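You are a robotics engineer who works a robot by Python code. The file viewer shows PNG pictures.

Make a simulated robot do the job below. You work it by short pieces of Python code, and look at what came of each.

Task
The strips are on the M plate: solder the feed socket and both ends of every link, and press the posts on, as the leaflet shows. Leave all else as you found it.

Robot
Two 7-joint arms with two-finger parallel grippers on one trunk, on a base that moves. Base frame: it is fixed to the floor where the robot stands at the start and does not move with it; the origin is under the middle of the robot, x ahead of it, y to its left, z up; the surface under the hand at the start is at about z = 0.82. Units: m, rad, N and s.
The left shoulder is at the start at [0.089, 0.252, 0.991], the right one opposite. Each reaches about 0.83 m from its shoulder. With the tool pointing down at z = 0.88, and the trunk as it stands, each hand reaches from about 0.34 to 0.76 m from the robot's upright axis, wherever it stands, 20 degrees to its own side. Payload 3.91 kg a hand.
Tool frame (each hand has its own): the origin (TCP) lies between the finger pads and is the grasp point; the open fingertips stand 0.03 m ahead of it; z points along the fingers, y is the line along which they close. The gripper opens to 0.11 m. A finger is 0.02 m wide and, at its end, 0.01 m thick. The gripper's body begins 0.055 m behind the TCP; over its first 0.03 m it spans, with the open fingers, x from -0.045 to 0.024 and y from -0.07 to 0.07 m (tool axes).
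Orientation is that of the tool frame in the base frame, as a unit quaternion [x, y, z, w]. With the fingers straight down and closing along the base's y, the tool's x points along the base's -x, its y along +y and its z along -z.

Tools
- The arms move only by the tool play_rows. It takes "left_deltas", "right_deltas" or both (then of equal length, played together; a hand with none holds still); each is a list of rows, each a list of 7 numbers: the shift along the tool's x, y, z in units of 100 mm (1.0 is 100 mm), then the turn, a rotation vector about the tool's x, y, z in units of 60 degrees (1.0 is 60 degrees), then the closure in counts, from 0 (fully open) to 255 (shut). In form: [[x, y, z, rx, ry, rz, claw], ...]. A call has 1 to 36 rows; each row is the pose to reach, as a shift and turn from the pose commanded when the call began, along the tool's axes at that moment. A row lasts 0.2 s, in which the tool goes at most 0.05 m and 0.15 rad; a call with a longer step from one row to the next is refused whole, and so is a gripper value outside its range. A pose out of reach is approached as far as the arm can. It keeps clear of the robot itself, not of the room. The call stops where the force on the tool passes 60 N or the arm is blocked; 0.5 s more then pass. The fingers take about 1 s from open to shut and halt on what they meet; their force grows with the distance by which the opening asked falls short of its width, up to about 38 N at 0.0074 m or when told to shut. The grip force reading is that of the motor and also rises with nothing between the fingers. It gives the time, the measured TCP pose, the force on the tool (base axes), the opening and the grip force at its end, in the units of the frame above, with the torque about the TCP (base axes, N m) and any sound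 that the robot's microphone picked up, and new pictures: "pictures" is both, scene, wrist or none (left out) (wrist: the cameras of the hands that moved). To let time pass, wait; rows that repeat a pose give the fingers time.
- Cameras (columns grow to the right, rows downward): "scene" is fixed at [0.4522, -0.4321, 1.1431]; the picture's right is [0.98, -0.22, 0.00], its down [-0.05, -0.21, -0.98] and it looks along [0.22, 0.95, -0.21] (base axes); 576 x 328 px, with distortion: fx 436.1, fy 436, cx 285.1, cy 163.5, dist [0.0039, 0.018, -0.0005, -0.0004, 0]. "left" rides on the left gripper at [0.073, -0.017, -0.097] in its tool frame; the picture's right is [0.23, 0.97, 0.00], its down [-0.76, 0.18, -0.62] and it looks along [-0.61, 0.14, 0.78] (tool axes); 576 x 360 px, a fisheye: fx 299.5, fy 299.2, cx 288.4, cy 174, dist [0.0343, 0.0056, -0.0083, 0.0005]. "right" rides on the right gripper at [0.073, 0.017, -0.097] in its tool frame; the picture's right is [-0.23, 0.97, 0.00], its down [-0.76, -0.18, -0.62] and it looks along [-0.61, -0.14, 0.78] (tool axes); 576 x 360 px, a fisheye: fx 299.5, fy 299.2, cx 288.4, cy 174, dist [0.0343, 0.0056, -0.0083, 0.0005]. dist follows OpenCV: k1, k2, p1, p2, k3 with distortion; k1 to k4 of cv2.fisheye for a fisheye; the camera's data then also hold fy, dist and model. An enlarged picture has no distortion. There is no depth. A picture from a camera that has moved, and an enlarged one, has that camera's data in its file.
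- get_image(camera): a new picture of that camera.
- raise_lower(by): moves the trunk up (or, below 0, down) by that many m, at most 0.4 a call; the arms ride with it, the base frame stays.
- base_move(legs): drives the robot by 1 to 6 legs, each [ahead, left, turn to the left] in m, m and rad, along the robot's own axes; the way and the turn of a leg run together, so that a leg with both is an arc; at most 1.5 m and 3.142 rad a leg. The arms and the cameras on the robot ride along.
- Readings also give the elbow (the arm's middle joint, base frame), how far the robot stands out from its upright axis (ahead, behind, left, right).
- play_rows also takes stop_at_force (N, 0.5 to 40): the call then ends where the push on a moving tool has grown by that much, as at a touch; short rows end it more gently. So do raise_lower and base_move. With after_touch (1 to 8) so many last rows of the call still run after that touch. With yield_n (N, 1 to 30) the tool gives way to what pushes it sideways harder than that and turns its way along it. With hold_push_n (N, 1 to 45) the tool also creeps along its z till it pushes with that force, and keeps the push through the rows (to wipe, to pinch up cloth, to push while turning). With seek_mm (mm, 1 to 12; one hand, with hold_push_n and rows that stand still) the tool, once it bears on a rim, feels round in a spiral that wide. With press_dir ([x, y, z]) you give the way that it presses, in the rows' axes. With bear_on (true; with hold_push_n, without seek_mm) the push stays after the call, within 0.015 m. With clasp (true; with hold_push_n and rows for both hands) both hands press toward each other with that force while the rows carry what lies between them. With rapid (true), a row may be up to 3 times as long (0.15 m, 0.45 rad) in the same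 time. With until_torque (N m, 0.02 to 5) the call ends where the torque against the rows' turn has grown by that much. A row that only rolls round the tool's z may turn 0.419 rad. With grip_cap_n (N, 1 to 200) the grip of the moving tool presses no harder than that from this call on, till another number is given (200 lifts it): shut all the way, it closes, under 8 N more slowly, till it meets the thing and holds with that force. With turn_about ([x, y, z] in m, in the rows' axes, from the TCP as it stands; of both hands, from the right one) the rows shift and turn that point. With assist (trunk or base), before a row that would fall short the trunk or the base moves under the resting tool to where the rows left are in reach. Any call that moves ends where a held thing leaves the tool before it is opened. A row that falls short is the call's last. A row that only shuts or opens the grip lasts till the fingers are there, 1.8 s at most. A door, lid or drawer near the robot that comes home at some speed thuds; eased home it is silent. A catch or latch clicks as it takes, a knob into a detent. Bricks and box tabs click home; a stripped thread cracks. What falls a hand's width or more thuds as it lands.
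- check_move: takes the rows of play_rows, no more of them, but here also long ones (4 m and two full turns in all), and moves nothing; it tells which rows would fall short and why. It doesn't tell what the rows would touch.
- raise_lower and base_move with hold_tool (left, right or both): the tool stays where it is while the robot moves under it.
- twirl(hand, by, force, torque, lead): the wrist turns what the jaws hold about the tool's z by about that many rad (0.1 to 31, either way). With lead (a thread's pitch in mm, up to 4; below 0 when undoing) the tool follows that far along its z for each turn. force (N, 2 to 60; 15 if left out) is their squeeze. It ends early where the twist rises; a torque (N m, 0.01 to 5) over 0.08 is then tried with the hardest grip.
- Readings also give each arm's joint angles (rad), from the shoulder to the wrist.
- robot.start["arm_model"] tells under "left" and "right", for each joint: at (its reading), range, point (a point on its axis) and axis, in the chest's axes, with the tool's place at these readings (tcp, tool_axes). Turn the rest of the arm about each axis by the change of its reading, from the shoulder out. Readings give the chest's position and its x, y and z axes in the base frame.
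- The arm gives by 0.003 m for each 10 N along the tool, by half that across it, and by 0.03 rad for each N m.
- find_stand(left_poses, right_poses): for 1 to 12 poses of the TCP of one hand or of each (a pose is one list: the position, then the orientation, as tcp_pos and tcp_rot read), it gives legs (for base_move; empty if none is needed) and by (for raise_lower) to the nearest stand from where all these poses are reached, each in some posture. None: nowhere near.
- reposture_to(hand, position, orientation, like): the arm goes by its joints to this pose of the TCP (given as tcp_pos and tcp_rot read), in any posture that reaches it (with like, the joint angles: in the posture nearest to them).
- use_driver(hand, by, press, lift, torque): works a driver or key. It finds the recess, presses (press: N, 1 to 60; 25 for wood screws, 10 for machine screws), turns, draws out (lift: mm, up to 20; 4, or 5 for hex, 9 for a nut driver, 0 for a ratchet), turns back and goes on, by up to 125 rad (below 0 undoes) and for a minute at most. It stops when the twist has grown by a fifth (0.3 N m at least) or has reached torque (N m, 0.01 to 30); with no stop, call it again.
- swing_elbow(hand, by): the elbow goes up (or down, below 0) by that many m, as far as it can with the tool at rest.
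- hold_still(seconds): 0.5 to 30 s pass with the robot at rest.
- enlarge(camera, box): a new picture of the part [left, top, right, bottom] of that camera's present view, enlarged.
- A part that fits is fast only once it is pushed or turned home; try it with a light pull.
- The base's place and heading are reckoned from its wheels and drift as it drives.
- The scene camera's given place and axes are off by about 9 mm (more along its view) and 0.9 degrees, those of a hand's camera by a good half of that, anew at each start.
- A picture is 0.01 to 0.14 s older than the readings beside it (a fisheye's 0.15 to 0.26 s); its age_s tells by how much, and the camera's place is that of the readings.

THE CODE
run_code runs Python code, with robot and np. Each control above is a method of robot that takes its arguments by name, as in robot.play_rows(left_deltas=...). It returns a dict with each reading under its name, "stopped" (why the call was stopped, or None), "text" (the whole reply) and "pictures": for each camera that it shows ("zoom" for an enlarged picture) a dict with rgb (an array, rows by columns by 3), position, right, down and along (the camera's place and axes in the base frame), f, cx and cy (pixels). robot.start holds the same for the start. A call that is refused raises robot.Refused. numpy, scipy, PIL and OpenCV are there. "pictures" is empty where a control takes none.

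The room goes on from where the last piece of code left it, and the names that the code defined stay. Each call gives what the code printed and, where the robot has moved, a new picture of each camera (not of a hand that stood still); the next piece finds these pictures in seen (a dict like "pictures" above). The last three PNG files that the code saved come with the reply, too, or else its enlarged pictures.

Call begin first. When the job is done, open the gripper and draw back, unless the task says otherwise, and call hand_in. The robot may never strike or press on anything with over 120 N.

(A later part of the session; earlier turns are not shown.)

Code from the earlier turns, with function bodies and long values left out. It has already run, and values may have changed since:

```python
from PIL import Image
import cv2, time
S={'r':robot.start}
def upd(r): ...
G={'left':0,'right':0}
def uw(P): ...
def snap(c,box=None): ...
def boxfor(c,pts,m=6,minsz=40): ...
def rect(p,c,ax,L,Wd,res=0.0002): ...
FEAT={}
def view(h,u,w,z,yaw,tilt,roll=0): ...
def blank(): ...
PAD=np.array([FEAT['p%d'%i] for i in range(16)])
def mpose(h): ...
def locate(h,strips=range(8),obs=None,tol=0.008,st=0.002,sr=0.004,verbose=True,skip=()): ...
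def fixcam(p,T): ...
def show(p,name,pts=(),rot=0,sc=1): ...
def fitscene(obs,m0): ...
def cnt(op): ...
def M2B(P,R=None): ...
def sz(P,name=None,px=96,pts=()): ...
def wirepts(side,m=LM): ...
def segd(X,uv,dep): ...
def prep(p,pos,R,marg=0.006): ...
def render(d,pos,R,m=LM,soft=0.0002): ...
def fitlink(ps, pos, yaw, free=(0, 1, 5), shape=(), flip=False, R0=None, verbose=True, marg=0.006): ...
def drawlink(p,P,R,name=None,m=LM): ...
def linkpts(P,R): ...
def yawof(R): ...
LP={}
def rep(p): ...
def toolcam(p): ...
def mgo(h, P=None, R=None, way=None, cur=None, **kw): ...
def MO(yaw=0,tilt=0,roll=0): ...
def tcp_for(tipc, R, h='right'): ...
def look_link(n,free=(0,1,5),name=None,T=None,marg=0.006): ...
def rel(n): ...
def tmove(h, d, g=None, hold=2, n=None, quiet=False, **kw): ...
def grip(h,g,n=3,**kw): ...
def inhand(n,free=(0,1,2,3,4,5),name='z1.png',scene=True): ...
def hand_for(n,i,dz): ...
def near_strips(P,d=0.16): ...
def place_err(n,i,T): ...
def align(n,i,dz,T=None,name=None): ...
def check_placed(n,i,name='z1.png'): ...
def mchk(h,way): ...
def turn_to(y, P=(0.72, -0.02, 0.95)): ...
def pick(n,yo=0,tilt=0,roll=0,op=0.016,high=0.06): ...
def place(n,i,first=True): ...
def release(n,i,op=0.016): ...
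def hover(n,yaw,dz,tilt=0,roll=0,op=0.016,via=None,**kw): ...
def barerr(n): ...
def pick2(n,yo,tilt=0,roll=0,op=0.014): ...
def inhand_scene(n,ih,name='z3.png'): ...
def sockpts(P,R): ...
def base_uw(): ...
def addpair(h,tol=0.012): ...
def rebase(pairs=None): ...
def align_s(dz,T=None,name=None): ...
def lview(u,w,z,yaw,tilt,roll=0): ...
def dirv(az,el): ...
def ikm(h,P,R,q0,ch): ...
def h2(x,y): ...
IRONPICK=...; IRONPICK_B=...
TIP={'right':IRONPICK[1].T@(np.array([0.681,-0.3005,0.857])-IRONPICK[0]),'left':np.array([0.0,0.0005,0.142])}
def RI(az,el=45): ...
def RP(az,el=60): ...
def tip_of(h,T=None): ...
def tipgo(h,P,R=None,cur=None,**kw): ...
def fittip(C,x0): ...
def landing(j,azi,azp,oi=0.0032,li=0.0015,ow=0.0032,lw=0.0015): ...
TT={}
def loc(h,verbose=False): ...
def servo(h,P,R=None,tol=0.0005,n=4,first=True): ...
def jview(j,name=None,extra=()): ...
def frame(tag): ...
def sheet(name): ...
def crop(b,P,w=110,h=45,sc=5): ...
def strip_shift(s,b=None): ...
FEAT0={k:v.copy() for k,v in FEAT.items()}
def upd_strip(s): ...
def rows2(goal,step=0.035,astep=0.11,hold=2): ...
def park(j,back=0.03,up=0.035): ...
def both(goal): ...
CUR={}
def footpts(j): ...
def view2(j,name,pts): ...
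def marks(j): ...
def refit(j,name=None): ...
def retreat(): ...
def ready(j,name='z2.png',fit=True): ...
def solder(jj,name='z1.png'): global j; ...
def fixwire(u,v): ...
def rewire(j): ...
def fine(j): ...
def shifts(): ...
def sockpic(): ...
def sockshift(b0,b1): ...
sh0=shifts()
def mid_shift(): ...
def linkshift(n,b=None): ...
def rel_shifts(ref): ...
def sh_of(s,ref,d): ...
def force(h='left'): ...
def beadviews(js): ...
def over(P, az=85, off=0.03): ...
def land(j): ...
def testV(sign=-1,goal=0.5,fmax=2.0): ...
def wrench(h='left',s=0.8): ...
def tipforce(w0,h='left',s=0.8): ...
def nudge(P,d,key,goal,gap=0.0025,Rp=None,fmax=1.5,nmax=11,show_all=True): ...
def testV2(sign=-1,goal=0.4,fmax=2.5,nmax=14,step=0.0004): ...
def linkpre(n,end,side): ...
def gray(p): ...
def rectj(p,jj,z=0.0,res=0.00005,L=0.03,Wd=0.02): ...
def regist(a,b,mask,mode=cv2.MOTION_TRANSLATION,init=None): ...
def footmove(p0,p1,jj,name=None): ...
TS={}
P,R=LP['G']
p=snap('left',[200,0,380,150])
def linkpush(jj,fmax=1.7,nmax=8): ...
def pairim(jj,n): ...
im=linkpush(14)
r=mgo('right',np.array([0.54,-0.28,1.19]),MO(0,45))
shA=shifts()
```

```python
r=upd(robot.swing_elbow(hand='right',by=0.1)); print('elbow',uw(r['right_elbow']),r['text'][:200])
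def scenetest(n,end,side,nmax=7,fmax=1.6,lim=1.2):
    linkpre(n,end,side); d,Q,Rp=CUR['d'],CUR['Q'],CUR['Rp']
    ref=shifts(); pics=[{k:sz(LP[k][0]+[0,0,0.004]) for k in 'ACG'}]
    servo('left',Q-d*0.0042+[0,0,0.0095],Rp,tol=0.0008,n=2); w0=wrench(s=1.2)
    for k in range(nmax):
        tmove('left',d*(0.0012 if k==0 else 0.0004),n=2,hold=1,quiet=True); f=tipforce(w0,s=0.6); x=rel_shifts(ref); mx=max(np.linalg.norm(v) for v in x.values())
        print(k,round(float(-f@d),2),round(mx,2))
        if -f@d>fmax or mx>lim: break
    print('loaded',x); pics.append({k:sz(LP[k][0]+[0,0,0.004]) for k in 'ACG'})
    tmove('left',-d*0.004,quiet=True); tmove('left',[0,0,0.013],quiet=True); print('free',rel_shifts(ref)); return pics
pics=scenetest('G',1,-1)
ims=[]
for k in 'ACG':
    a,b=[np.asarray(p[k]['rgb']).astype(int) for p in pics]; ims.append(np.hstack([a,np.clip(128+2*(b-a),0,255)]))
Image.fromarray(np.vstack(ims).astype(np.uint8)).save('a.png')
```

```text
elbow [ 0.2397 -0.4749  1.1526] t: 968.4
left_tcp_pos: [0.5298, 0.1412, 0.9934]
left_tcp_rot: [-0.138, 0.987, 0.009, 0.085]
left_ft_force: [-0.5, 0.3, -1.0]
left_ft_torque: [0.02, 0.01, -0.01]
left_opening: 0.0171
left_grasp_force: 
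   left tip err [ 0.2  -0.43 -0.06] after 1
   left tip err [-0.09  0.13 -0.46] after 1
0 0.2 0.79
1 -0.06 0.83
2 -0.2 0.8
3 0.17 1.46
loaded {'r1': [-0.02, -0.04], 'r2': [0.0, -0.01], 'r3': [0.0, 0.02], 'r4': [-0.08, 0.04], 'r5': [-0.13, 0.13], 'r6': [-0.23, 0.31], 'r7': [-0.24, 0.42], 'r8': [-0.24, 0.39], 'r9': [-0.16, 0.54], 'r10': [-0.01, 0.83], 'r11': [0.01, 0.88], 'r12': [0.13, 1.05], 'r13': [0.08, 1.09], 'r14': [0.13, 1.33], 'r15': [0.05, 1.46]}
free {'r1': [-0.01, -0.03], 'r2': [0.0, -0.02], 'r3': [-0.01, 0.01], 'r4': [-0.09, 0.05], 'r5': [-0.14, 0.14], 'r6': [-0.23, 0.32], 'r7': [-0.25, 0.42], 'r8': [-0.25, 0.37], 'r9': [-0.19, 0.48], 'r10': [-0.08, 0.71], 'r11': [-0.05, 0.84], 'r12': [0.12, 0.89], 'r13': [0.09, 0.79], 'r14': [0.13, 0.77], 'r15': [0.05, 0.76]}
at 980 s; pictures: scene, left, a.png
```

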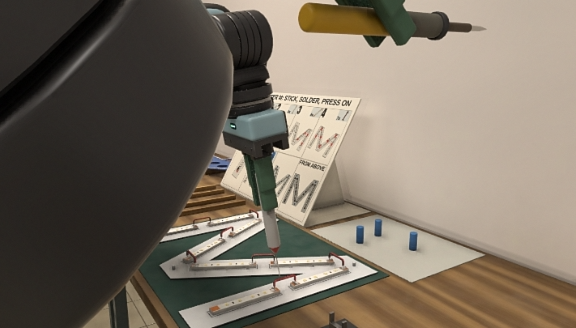

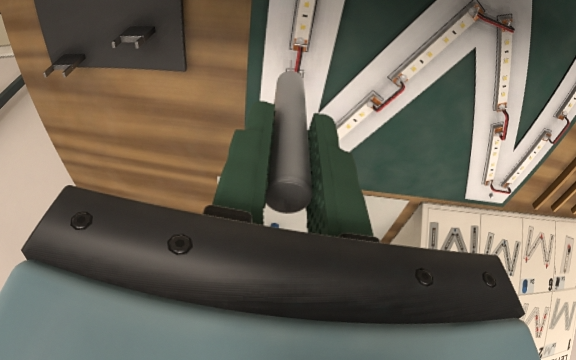

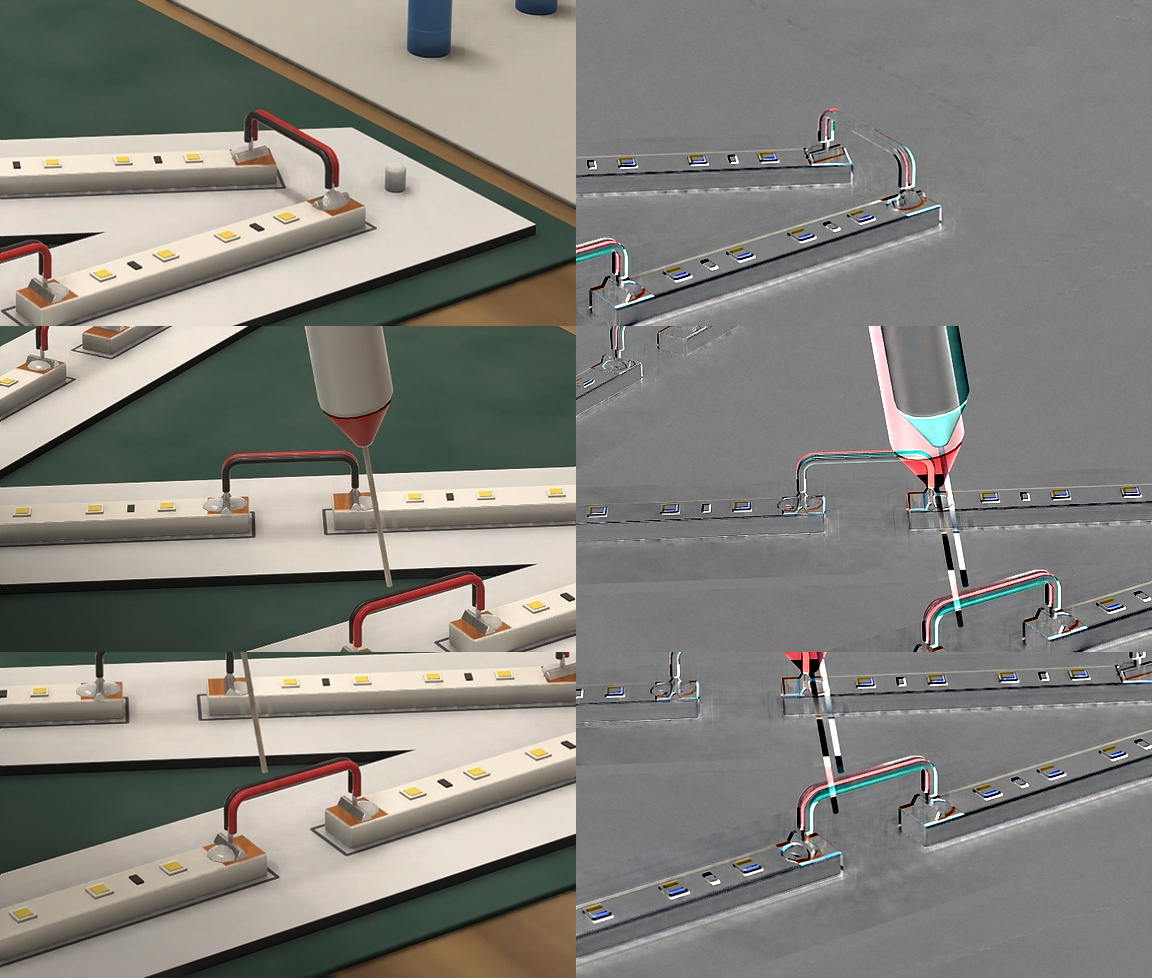

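```python
for s in range(1,8):
    try: upd_strip(s)
    except Exception as e: print(s,'fail',e)
def wpress(P,F=8,az=175,sec=1.5):
    Rp=RP(az,88); tipgo('left',P+[0,0,0.035],Rp,quiet=True); servo('left',P+[0,0,0.005],Rp,tol=0.001,n=2); w0=wrench(s=0.8)
    tmove('left',[0,0,-0.009],n=12,hold=0,stop_at_force=2,quiet=True)
    for k in range(8):
        f=wrench(s=0.5)[0]-w0[0]
        if f[2]>F-1: break
        tmove('left',[0,0,-min(0.0012,max(0.0005,(F-f[2])*0.0003))],n=2,hold=1,quiet=True)
    f=wrench(s=sec)[0]-w0[0]; print('pressed',np.round(f,1),'tip',np.round((tip_of('left')-P)*1000,1),S['r']['text'].split('\n')[-1][:80])
    tmove('left',[0,0,0.035],quiet=True)
wpress((FEAT['r14']+FEAT['r15'])/2*[1,1,0]+[0,0,0.831])
pics=scenetest('G',1,1,nmax=9,fmax=1.6,lim=0.9)
blank()
```

```text
left tip err [ 0.06 -0.96  0.18] after 1
left t 985.0 uwz [ 0.5097 -0.0639  0.9723] ytr [-4.8  1.9 -0.4] F [-0.2 -0.6 -0.3] open 0.0171 grip 26.3 stop stopped in row 9 (left hand): the force on the tool changed by as much as was asked; the commanded pose now lies on the row's line, as far along as the tool got
   >> stopped in row 9 (left hand): the force on the tool changed by as much as was asked; the commanded pose now lies on the row's line, as far along as the tool got
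pressed [-1.8  0.5  9.7] tip [0.8 0.1 0.5] chest axes: [[0.8283, 0.329, -0.4536], [-0.3692, 0.9293, -0.0001], [0.4215, 0.16
   left tip err [ 0.07 -0.05  0.77] after 1
   left tip err [-0.07  0.72 -0.67] after 1
0 -0.3 0.08
1 0.19 0.09
2 0.31 0.13
3 1.17 0.2
4 1.48 0.26
5 1.56 0.3
6 1.49 0.31
7 2.52 0.38
loaded {'r2': [0.0, -0.03], 'r3': [0.01, 0.0], 'r4': [0.0, -0.02], 'r5': [0.04, -0.03], 'r6': [0.09, -0.15], 'r7': [0.1, -0.17], 'r8': [0.09, -0.19], 'r9': [0.13, -0.18], 'r10': [0.07, -0.32], 'r11': [0.04, -0.34], 'r12': [-0.03, -0.38], 'r13': [-0.02, -0.28], 'r14': [0.01, -0.08], 'r15': [0.0, 0.02]}
free {'r2': [0.0, -0.03], 'r3': [0.0, -0.01], 'r4': [0.01, -0.02], 'r5': [0.05, -0.03], 'r6': [0.07, -0.13], 'r7': [0.09, -0.16], 'r8': [0.05, -0.16], 'r9': [0.13, -0.17], 'r10': [0.13, -0.19], 'r11': [0.06, -0.29], 'r12': [0.0, -0.24], 'r13': [0.0, -0.18], 'r14': [0.0, -0.02], 'r15': [0.0, 0.0]}
at 1008 s; pictures: scene, left, a.png, b.png
```

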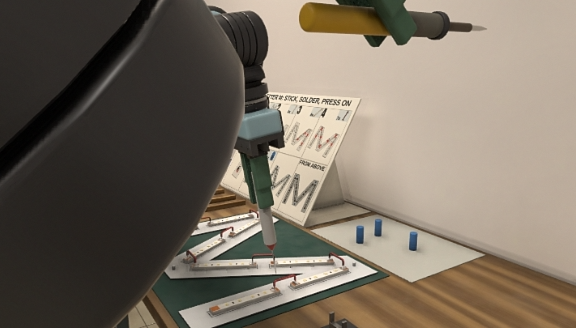

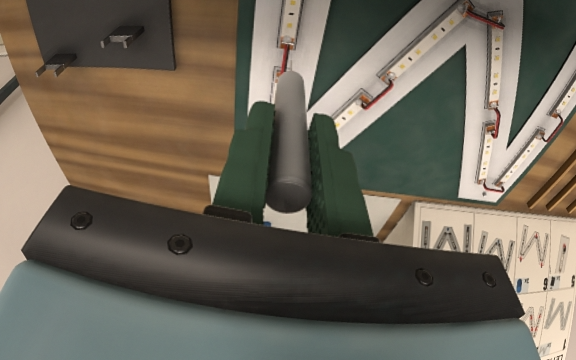

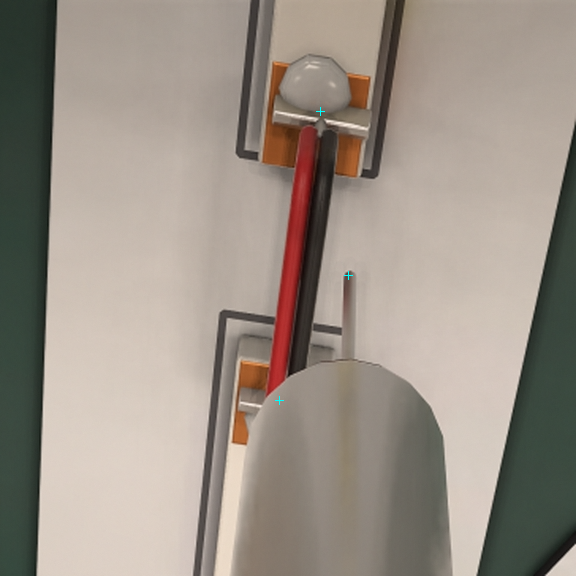

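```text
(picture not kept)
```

```python
for s in range(2,8):
    try: upd_strip(s)
    except Exception as e: print(s,'fail',e)
tmove('left',[0,0,0.03],quiet=True)
linkpre('B',1,-1); im2=linkpush(2,fmax=1.8,nmax=10)
linkpre('B',-1,-1); im1=linkpush(1,fmax=1.8,nmax=10)
Image.fromarray(im2).save('a.png'); Image.fromarray(im1).save('c.png')
```

```text
left tip err [ 0.16 -0.   -0.29] after 2
   left tip err [-0.25 -0.44  0.65] after 0
joint 2 forces [-0.08, 0.7, 0.82, 1.27, 0.25, -0.13, 0.52, 0.61, 0.47, 0.92]
   left tip err [0.42 0.33 0.11] after 1
   left tip err [ 0.44 -0.03  0.15] after 1
joint 1 forces [0.14, -0.05, -0.1, 0.18, 0.23, 0.31, 0.2, 0.6, 0.66, 0.65]
at 1050 s; pictures: scene, left, a.png, c.png
```

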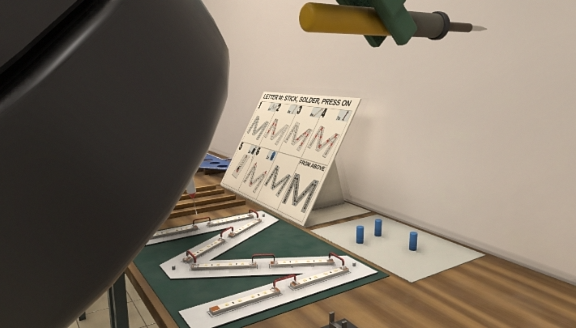

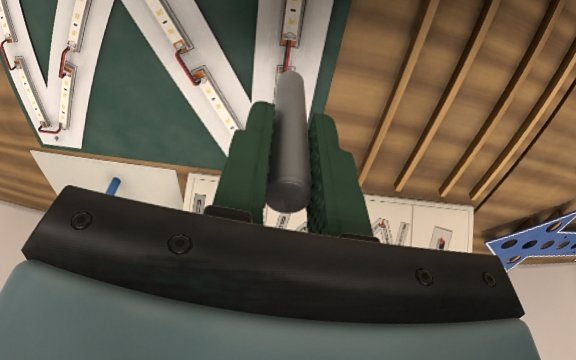

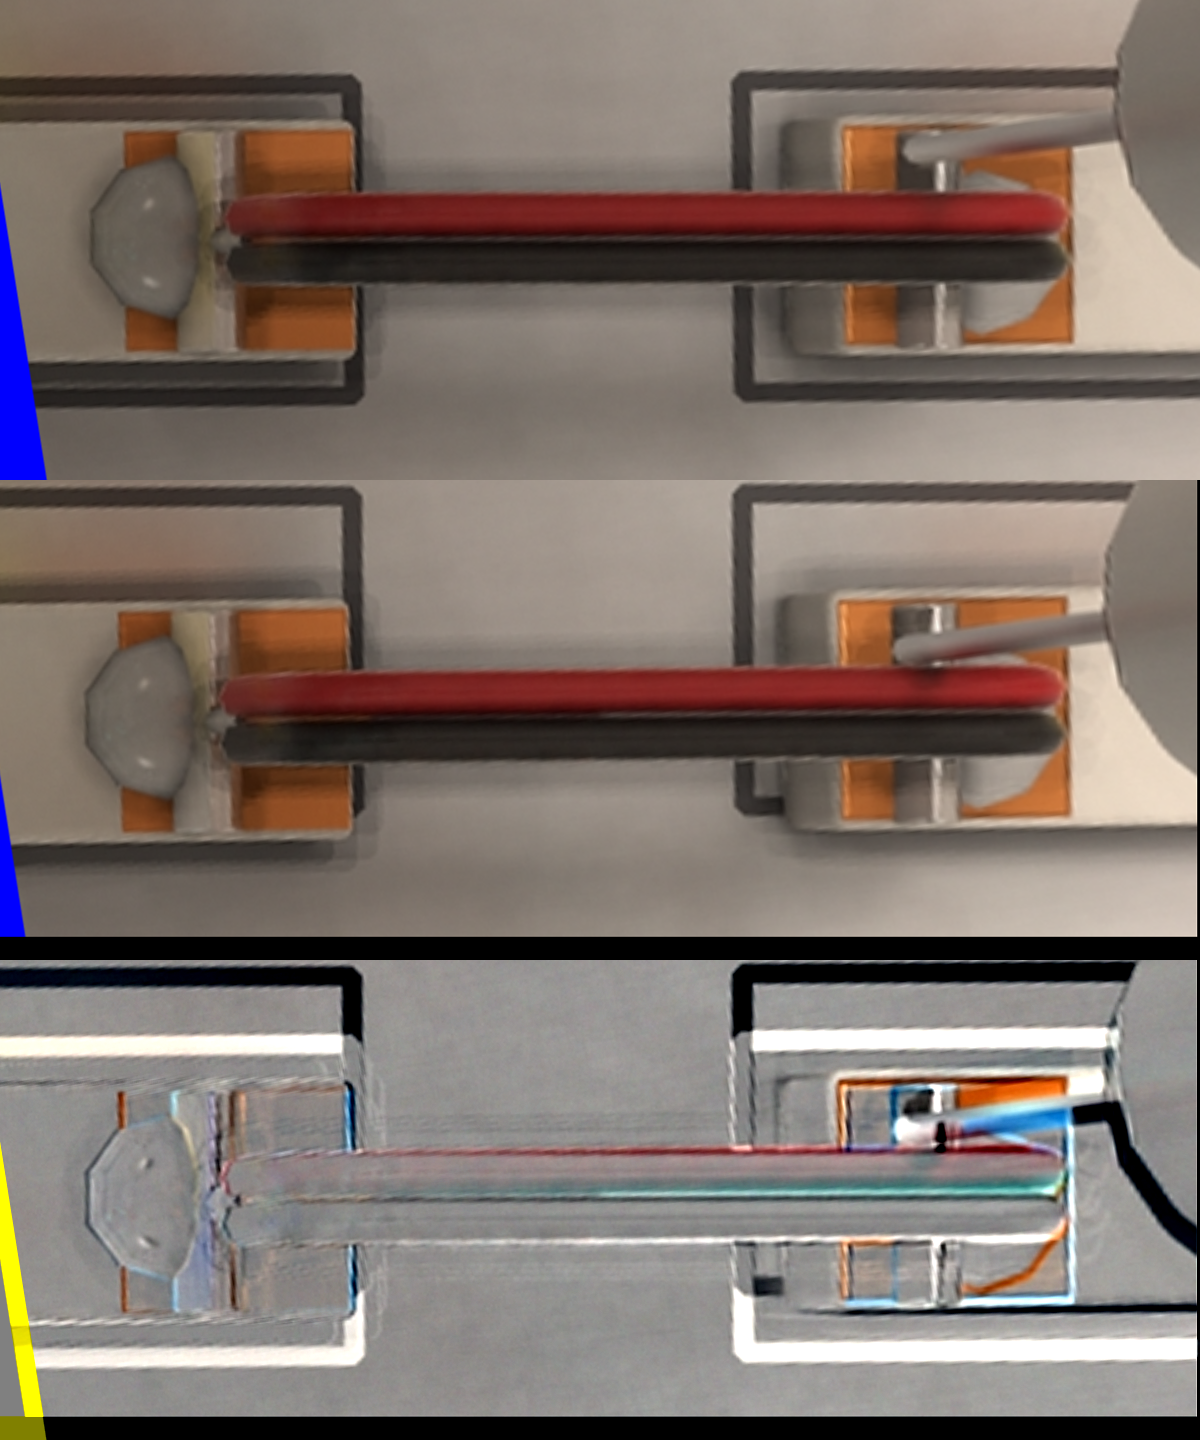

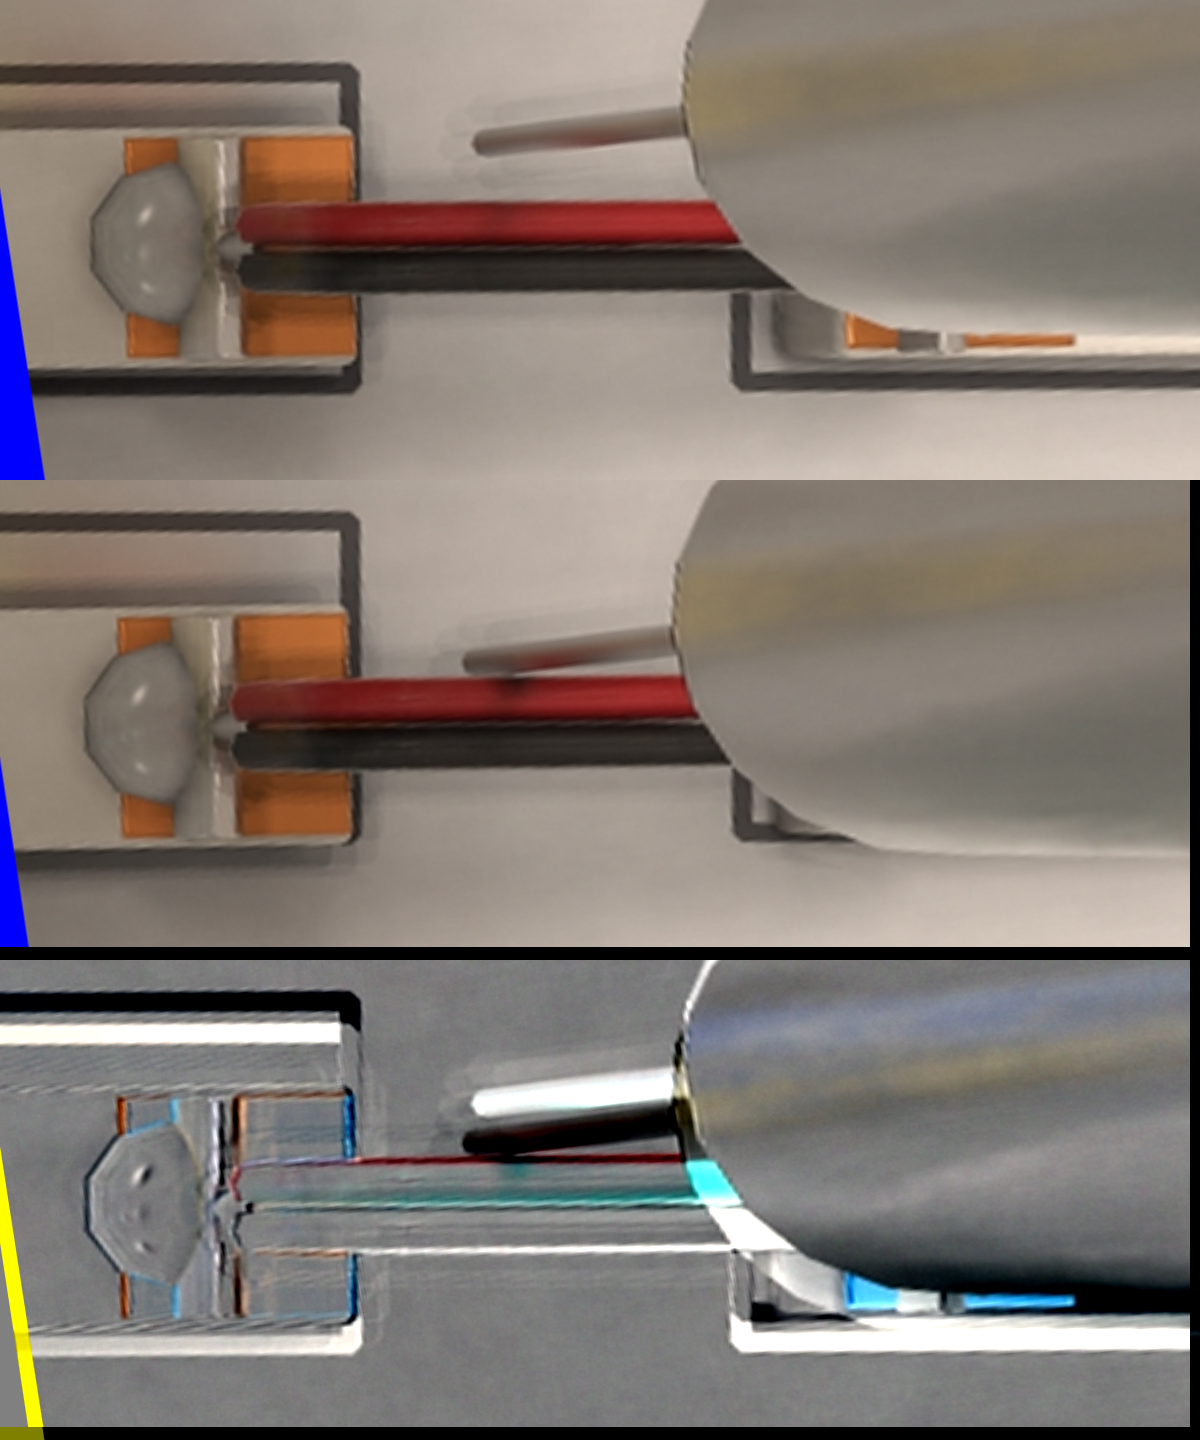

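```python
way2=[(np.array([0.56,-0.28,1.06]),MO(20,30)),(np.array([0.64,-0.22,1.03]),MO(80,5)),(np.array([0.678,-0.12,1.025]),MO(100,0))]
mchk('right',way2); r=mgo('right',way=way2); print('elbow',uw(r['right_elbow']))
def offs():
    s=shifts(); return {k:np.round(np.array(s[k])-sh0[k]+[0.78,0],2).tolist() for k in s if k in sh0}
print(offs()); print(sh0)
b=sz(PAD[0]+[0.01,0,0],'a.png')
```

```text
every row is in reach
right t 1054.2 uwz [ 0.6797 -0.1171  1.0249] ytr [99.8 -0.2 -0.1] F [-0.  -0.3 -0.1] open 0.0208 grip 38.3 stop None
elbow [ 0.4455 -0.3049  1.1349]
{'r0': [-0.79, -1.38], 'r2': [-0.85, -0.6], 'r3': [-0.87, -0.34], 'r4': [-0.55, -0.33], 'r5': [-0.45, -0.43], 'r6': [-0.18, -0.68], 'r7': [0.01, -0.9], 'r8': [0.38, -0.82], 'r9': [0.53, -0.64], 'r10': [0.04, 0.04], 'r11': [0.11, 0.16], 'r12': [0.2, 0.3], 'r13': [0.23, 0.24], 'r14': [0.21, 0.11], 'r15': [0.1, -0.01]}
{'r0': [0.1, 0.01], 'r2': [-0.1, -0.16], 'r3': [-0.1, -0.06], 'r4': [-0.08, 0.07], 'r5': [-0.05, -0.03], 'r6': [0.07, 0.1], 'r7': [-0.01, -0.05], 'r8': [0.12, 0.14], 'r9': [0.02, 0.03], 'r10': [-0.02, -0.01], 'r11': [-0.02, 0.0], 'r12': [0.13, 0.12], 'r13': [0.01, 0.0], 'r14': [-0.1, -0.06], 'r15': [0.08, 0.1]}
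at 1054 s; pictures: scene, right, a.png
```

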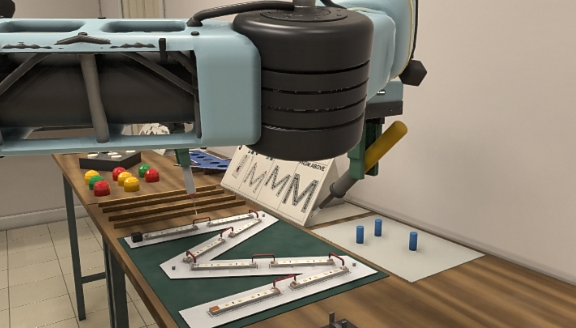

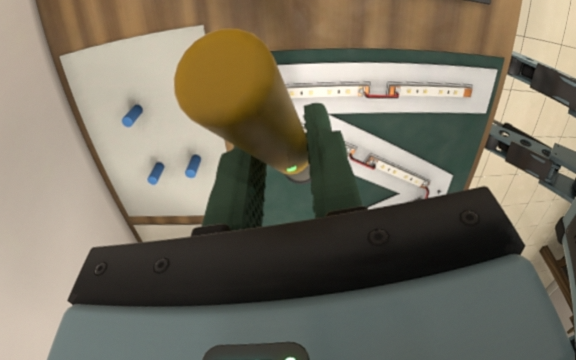

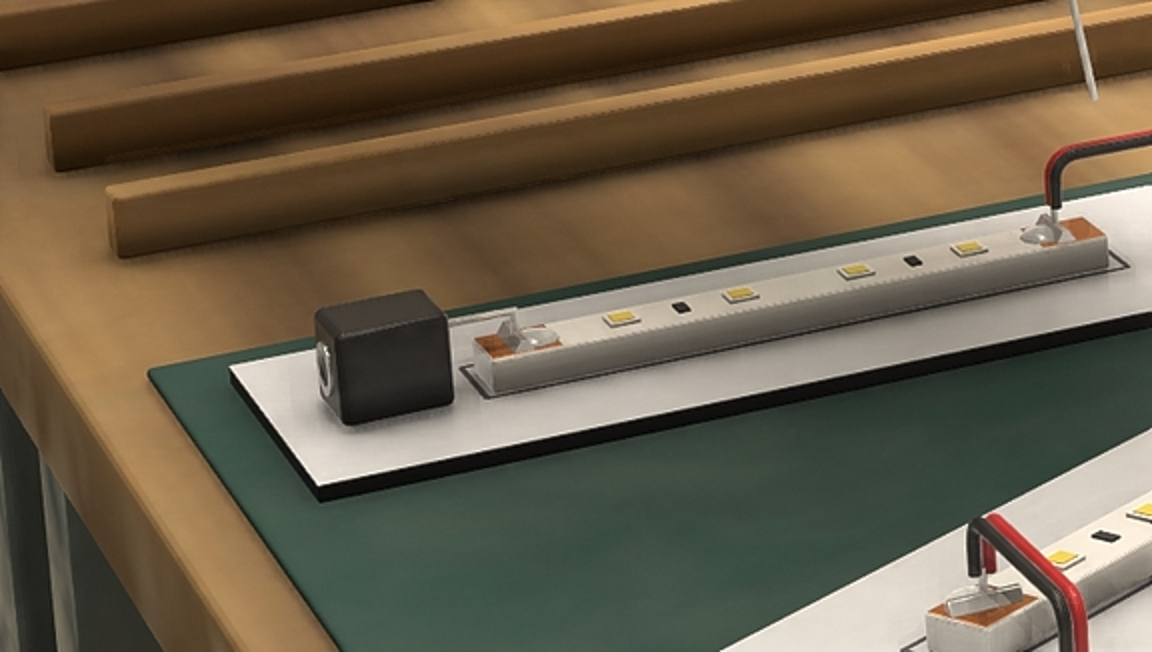

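```python
for s in range(8):
    try: upd_strip(s)
    except Exception as e: print(s,'fail',e)
FEAT['r0']=FEAT0['r0']+[-0.0015,-0.0014,0]; FEAT['r1']=FEAT0['r1']+[-0.0016,-0.0011,0]; FEAT['p0']=FEAT0['p0']+[-0.0015,-0.0016,0]; FEAT['p1']=FEAT0['p1']+[-0.0016,-0.0009,0]
Q=PAD[0]+[-0.0215,-0.002-0.0075-0.004,0.002]; Rp=RP(85,88)
mchk('left',[(Q+[0,0,0.04]-Rp@TIP['left'],Rp),(Q-Rp@TIP['left'],Rp)])
tmove('left',[0,0,0.02],quiet=True)
tipgo('left',Q+[0,0,0.04],Rp,quiet=True); servo('left',Q+[0,0,0.014],Rp,tol=0.001)
b=sz(PAD[0]+[0.01,0,0],'a.png',pts=[tip_of('left',TT['left']),Q])
p=fixcam(snap('left',boxfor('left',[Q,PAD[0]],20)),TT['left']); show(p,'c.png',[tip_of('left',TT['left']),Q])
```

```text
every row is in reach
   left tip err [0.58 0.13 0.63] after 1
at 1060 s; pictures: scene, left, a.png, c.png
```

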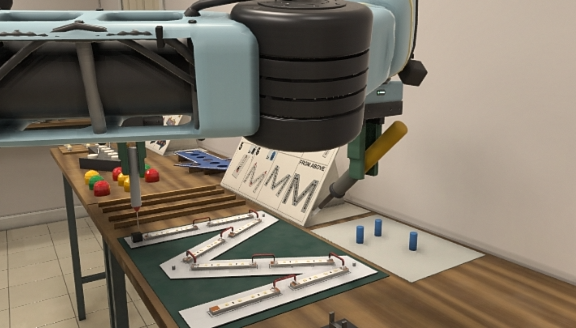

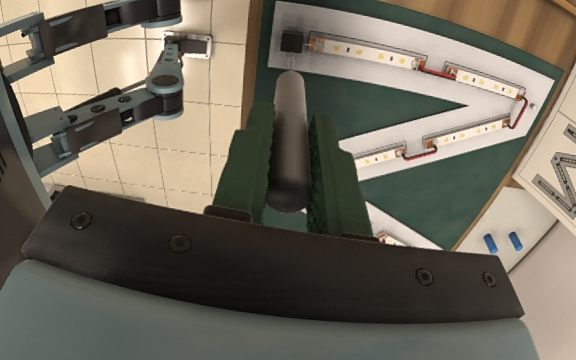

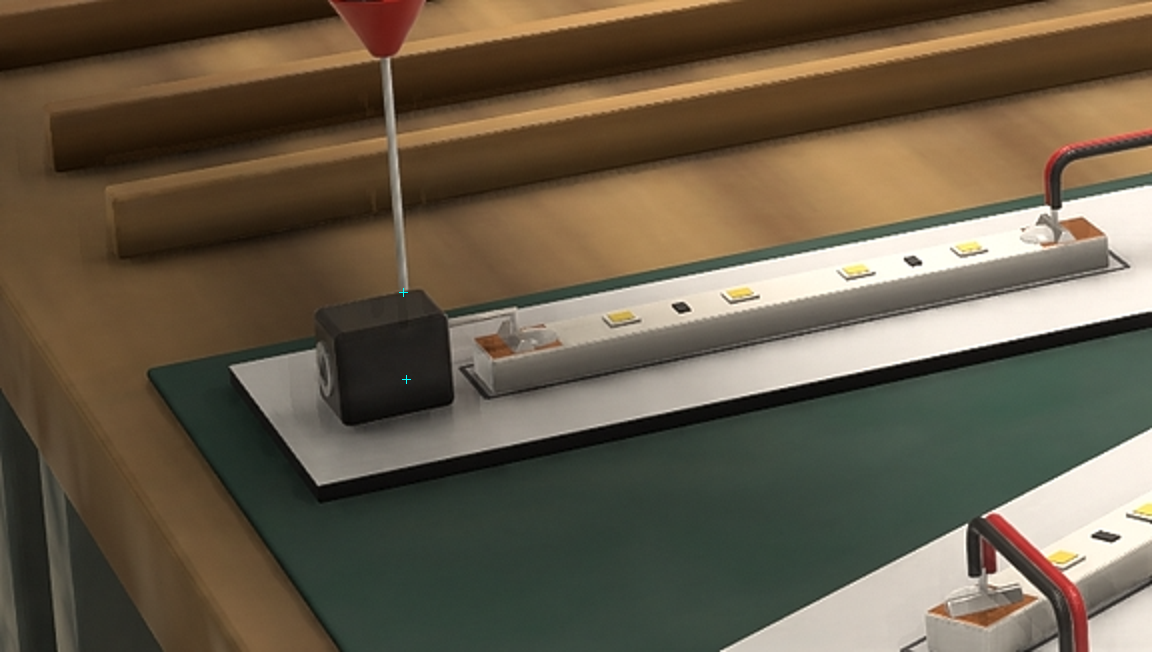

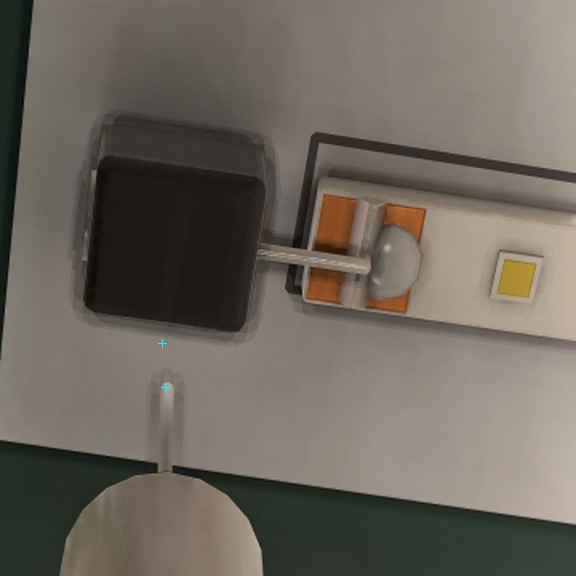

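```python
tmove('left',[0,0,-0.0145],quiet=True); b0=sockpic(); o0=offs(); w0=wrench(s=1.2); d=np.array([0,1.,0])
for k in range(14):
    tmove('left',d*(0.002 if k==0 else 0.0006),n=2,hold=1,quiet=True); f=tipforce(w0,s=0.5); x=strip_shift(0); b1=sockpic()
    r0=np.array(x['r0'])-sh0['r0']+[0.78,0] if 'r0' in x else np.array([np.nan,np.nan]); ss=sockshift(b0,b1)
    print(k,'F %.2f'%(-f@d),'r0',np.round(r0,2),'socket px-mm',np.round(ss,2))
    if -f@d>1.5 or r0[1]>1.6 or (abs(ss[0])>0.8 and abs(r0[1]-o0['r0'][1])<0.2): break
print('loaded',offs())
tmove('left',-d*0.006,quiet=True); tmove('left',[0,0,0.03],quiet=True); print('free',offs())
Image.fromarray(np.vstack([np.asarray(b['rgb']).astype(np.uint8) for b in (b0,b1)])).save('a.png')
```

```text
0 F -0.18 r0 [-0.83 -1.43] socket px-mm [ 0.09 -0.16]
1 F -0.16 r0 [-0.82 -1.43] socket px-mm [ 0.11 -0.12]
2 F -0.20 r0 [-0.84 -1.44] socket px-mm [ 0.06 -0.06]
3 F -0.04 r0 [-0.82 -1.43] socket px-mm [ 0.18 -0.09]
4 F 0.10 r0 [-0.83 -1.45] socket px-mm [ 0.18 -0.08]
5 F 0.28 r0 [-0.66 -0.49] socket px-mm [ 0.13 -0.13]
6 F 0.07 r0 [-0.66 -0.45] socket px-mm [ 0.18 -0.04]
7 F 0.11 r0 [-0.37  0.45] socket px-mm [ 0.21 -0.14]
8 F 0.29 r0 [0.04 1.06] socket px-mm [ 0.38 -0.31]
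9 F 0.20 r0 [0.12 1.39] socket px-mm [ 0.45 -0.28]
10 F 0.30 r0 [0.14 1.41] socket px-mm [ 0.47 -0.28]
11 F 0.37 r0 [0.69 1.96] socket px-mm [ 0.73 -0.4 ]
loaded {'r0': [0.69, 1.97], 'r2': [0.6, 0.43], 'r3': [0.57, 0.15], 'r4': [0.44, -0.09], 'r5': [0.37, 0.16], 'r6': [0.48, 0.29], 'r7': [0.52, 0.16], 'r8': [0.66, 0.15], 'r9': [0.75, 0.22], 'r10': [0.11, 0.61], 'r11': [0.14, 0.67], 'r12': [0.16, 0.67], 'r13': [0.18, 0.49], 'r14': [0.15, 0.16], 'r15': [0.06, -0.05]}
free {'r0': [0.34, 0.26], 'r2': [0.27, 0.18], 'r3': [0.28, 0.19], 'r4': [0.39, 0.23], 'r5': [0.39, 0.19], 'r6': [0.51, 0.27], 'r7': [0.6, 0.25], 'r8': [0.74, 0.17], 'r9': [0.76, 0.23], 'r10': [0.1, 0.58], 'r11': [0.13, 0.63], 'r12': [0.16, 0.63], 'r13': [0.19, 0.47], 'r14': [0.15, 0.16], 'r15': [0.05, -0.06]}
at 1078 s; pictures: scene, left, a.png
```

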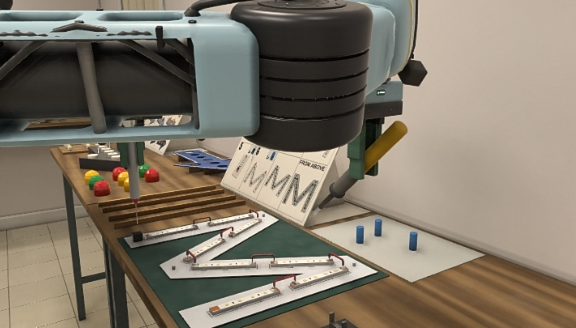

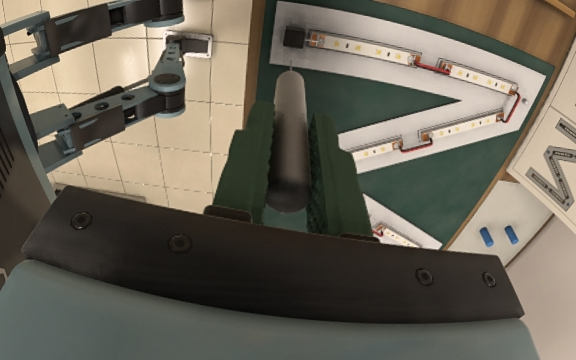

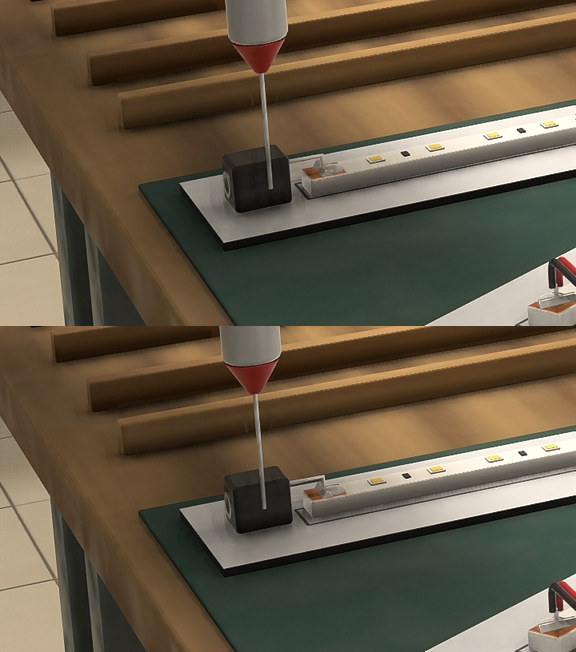

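```python
for s in range(8):
    try: upd_strip(s)
    except Exception as e: print(s,'fail',e); 
d0=np.array([0.34-0.78+0.1,0.26,0])/1000
for k in ('r0','r1','p0','p1'): FEAT[k]=FEAT0[k]+d0
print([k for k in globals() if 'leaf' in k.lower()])
import os; print([f for f in os.listdir('.') if f.endswith('png')])
r=mgo('right',way=way2[::-1][1:]+[(np.array([0.5246,-0.2998,0.99]),MO(0,45))])
p=snap('scene',[225,95,365,185]); show(p,'a.png',sc=2)
```

```text
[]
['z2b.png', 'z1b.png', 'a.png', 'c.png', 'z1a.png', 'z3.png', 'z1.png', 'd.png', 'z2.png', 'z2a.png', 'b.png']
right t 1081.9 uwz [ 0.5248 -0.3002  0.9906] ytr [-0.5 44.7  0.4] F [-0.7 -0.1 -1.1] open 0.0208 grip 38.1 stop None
at 1082 s; pictures: scene, right, a.png
```

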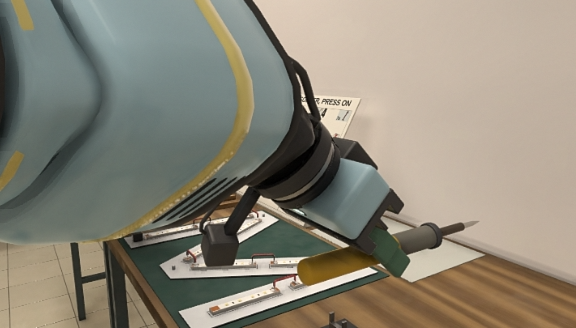

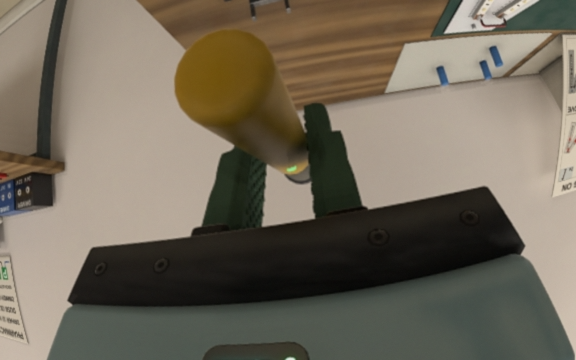

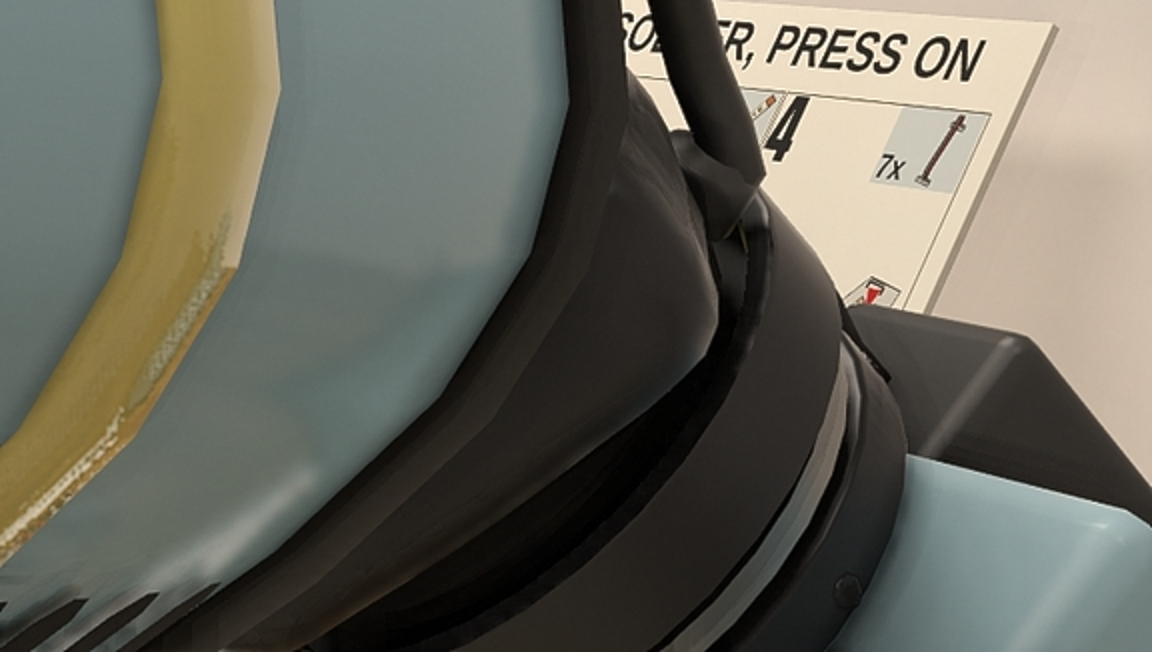

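```python
def smid(s): return (FEAT['r%d'%(2*s)]+FEAT['r%d'%(2*s+1)])/2*[1,1,0]+[0,0,0.831]
def wpress(P,F=11,az=175,sec=2.0):
    Rp=RP(az,89); 
    if tip_of('left')[2]<0.86: tmove('left',[0,0,0.866-tip_of('left')[2]],quiet=True)
    tipgo('left',P+[0,0,0.035],Rp,quiet=True); servo('left',P+[0,0,0.005],Rp,tol=0.001,n=2); w0=wrench(s=0.8)
    t,R=mpose('left'); v=R.T@np.array([0,0,-0.009]); upd(robot.play_rows(left_deltas=[[float(x) for x in v*(i+1)/12/0.1]+[0,0,0,G['left']] for i in range(12)],stop_at_force=2,pictures='none'))
    for k in range(8):
        f=wrench(s=0.5)[0]-w0[0]
        if f[2]>F-1: break
        tmove('left',[0,0,-min(0.0012,max(0.0005,(F-f[2])*0.0003))],n=2,hold=1,quiet=True)
    f=wrench(s=sec)[0]-w0[0]; print('pressed',np.round(f,1),'tip',np.round((tip_of('left')-P)*1000,1))
    tmove('left',[0,0,0.035],quiet=True)
for s,az in ((0,120),(1,150),(2,150),(3,150)):
    wpress(smid(s),az=az)
blank()
```

```text
left tip err [0.19 0.23 0.35] after 1
pressed [-0.4  0.5 11.3] tip [-1.8  0.1 -0. ]
   left tip err [-0.53 -0.34 -0.81] after 2
pressed [-1.6 -1.2 11.5] tip [-0.4  0.9 -0.7]
   left tip err [-0.06 -0.54  0.05] after 2
pressed [-0.2  0.5 11.2] tip [ 0.2  2.4 -0.3]
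   left tip err [-0.74 -0.36 -0.67] after 1
pressed [-0.5  0.5 11. ] tip [-1.2 -1.2 -0.2]
at 1147 s; pictures: scene, left, b.png
```

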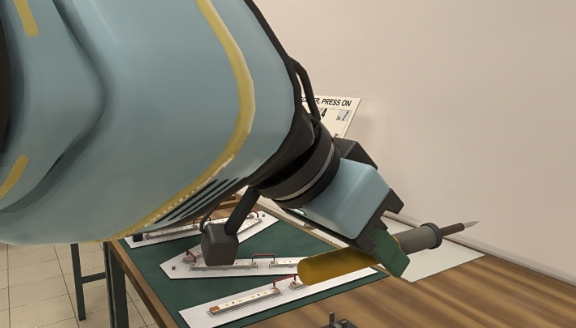

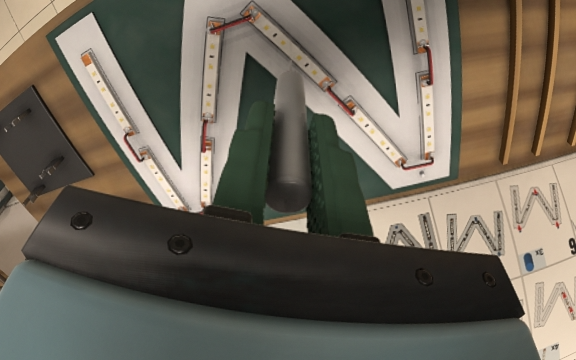

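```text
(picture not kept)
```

```python
for s,az in ((4,150),(5,165),(6,175),(7,175)):
    wpress(smid(s),az=az)
Rp=RP(180,70); mchk('left',[(np.array([0.60,0.25,1.03]),Rp)])
mgo('left',way=[(np.array([0.56,0.05,1.03]),Rp),(np.array([0.58,0.22,1.03]),Rp)])
blank()
```

```text
left tip err [-0.69  0.31  0.43] after 1
pressed [-0.7 -0.2 10.3] tip [-2.  -0.2 -1. ]
   left tip err [ 0.74 -0.39 -1.16] after 2
pressed [-0.7  0.9 11.1] tip [ 1.2 -0.5 -1.3]
   left tip err [ 7.36 57.16 -2.2 ] after 2
pressed [-0.2  1.1 10.3] tip [ 9.1 58.7  0.2]
   left tip err [ 0.31 -0.84  0.99] after 2
pressed [ 1.1  0.2 11.8] tip [ 1.9 -0.4 -0.8]
every row is in reach
left t 1214.1 uwz [0.5802 0.2237 1.0302] ytr [-0.3 20.  -0. ] F [0.7 0.8 0.5] open 0.0171 grip 26.4 stop None
at 1214 s; pictures: scene, left, b.png
```

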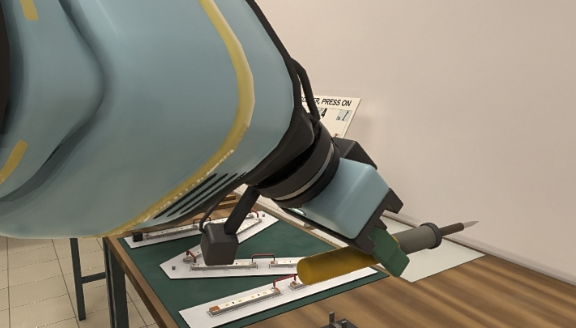

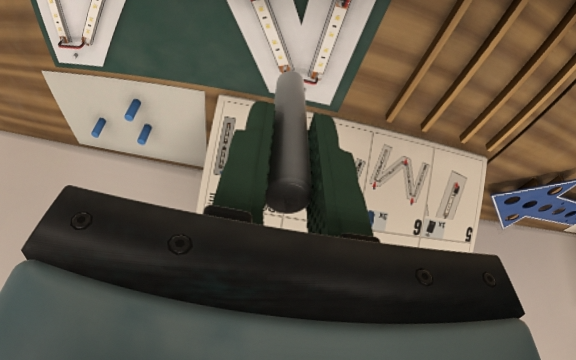

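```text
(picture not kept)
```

```python
print(M2B(*IRONPICK)[0],IRONPICK_B[0])
r=mgo('right',IRONPICK[0]+[0,0,0.035],IRONPICK[1])
p=snap('right'); 
pts=[np.array([u,-0.3017+dw,z]) for u in (0.469,0.590) for dw,z in ((0,0.847),(0.014,0.865),(-0.014,0.865))]
show(p,'a.png',pts,sc=2)
```

```text
[ 0.5984 -0.0909  0.8687] [ 0.5984 -0.0909  0.8687]
right t 1215.2 uwz [ 0.5267 -0.3001  0.9052] ytr [-0.4 44.6  0.4] F [ 0.3 -0.1 -1.4] open 0.0208 grip 38.4 stop None
at 1215 s; pictures: scene, right, a.png
```

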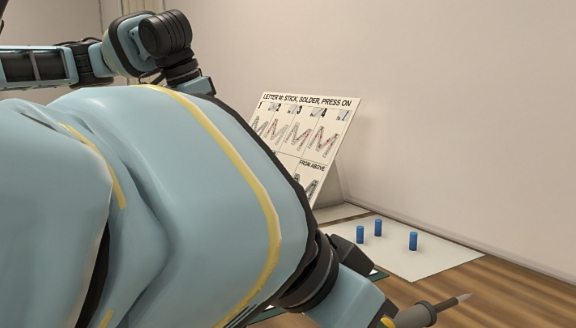

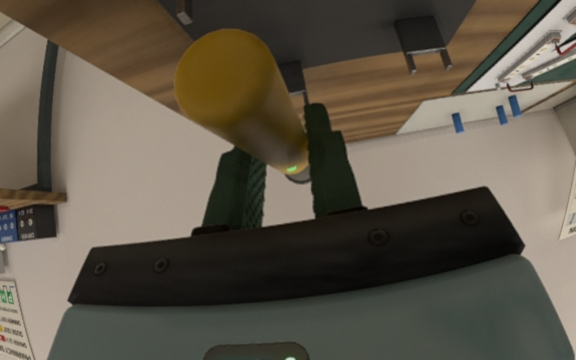

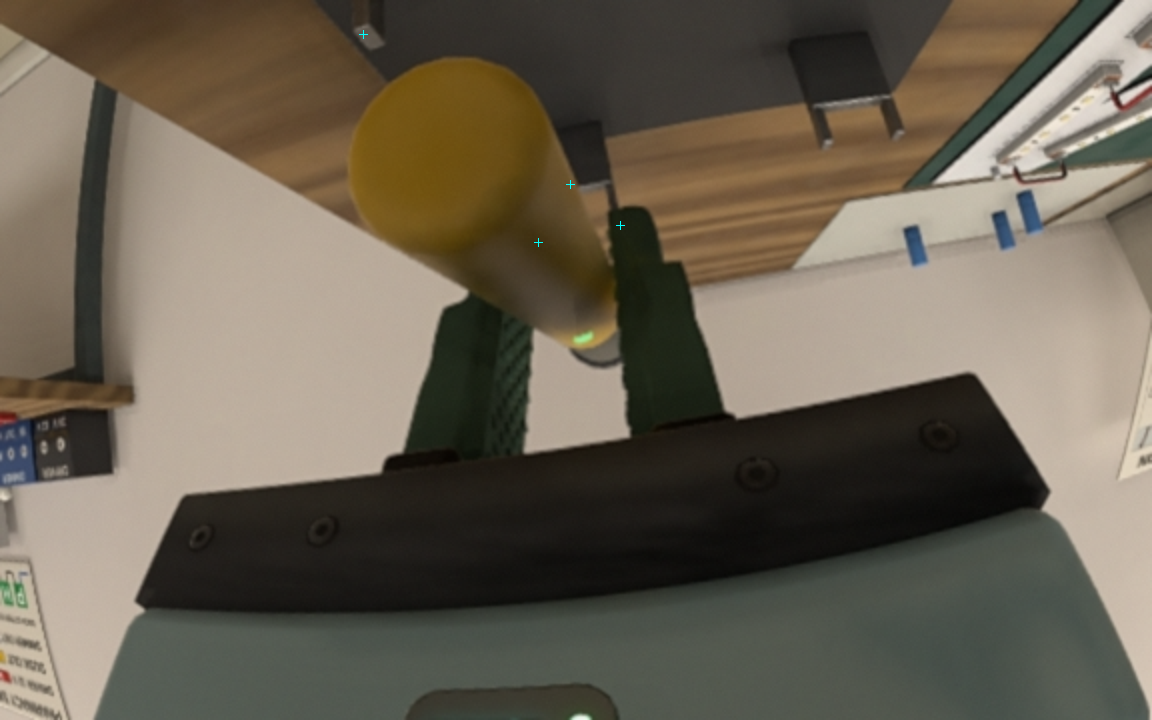

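```python
r=mgo('right',IRONPICK[0]+[0,0,0.022],IRONPICK[1],hold=2)
w0=wrench('right',1.0); print(w0)
r=mgo('right',IRONPICK[0]+[0,0,-0.002],IRONPICK[1],step=0.002,stop_at_force=3)
w1=wrench('right',1.0); print(np.round(w1[0]-w0[0],2),np.round(w1[1]-w0[1],3), mpose('right')[0]-IRONPICK[0])
p=snap('right'); show(p,'a.png',pts,sc=2)
```

```text
right t 1215.9 uwz [ 0.5255 -0.2996  0.8919] ytr [ 0.3 45.   0. ] F [-0.3 -0.2 -1. ] open 0.0208 grip 37.7 stop None
(array([-1.0911, -0.331 , -1.4   ]), array([0.0258, 0.0115, 0.02  ]))
right t 1219.2 uwz [ 0.5251 -0.2982  0.877 ] ytr [ 0.2 45.1 -0.1] F [ 0.1 -1.7 -0.7] open 0.0208 grip 37.6 stop stopped in row 9 (right hand): the force on the tool changed by as much as was asked; the commanded pose now lies on the row's line, as far along as the tool got
   >> stopped in row 9 (right hand): the force on the tool changed by as much as was asked; the commanded pose now lies on the row's line, as far along as the tool got
[ 0.75 -1.68 -0.5 ] [-0.065  0.025 -0.05 ] [-0.0008  0.0012  0.0086]
at 1220 s; pictures: scene, right, a.png
```

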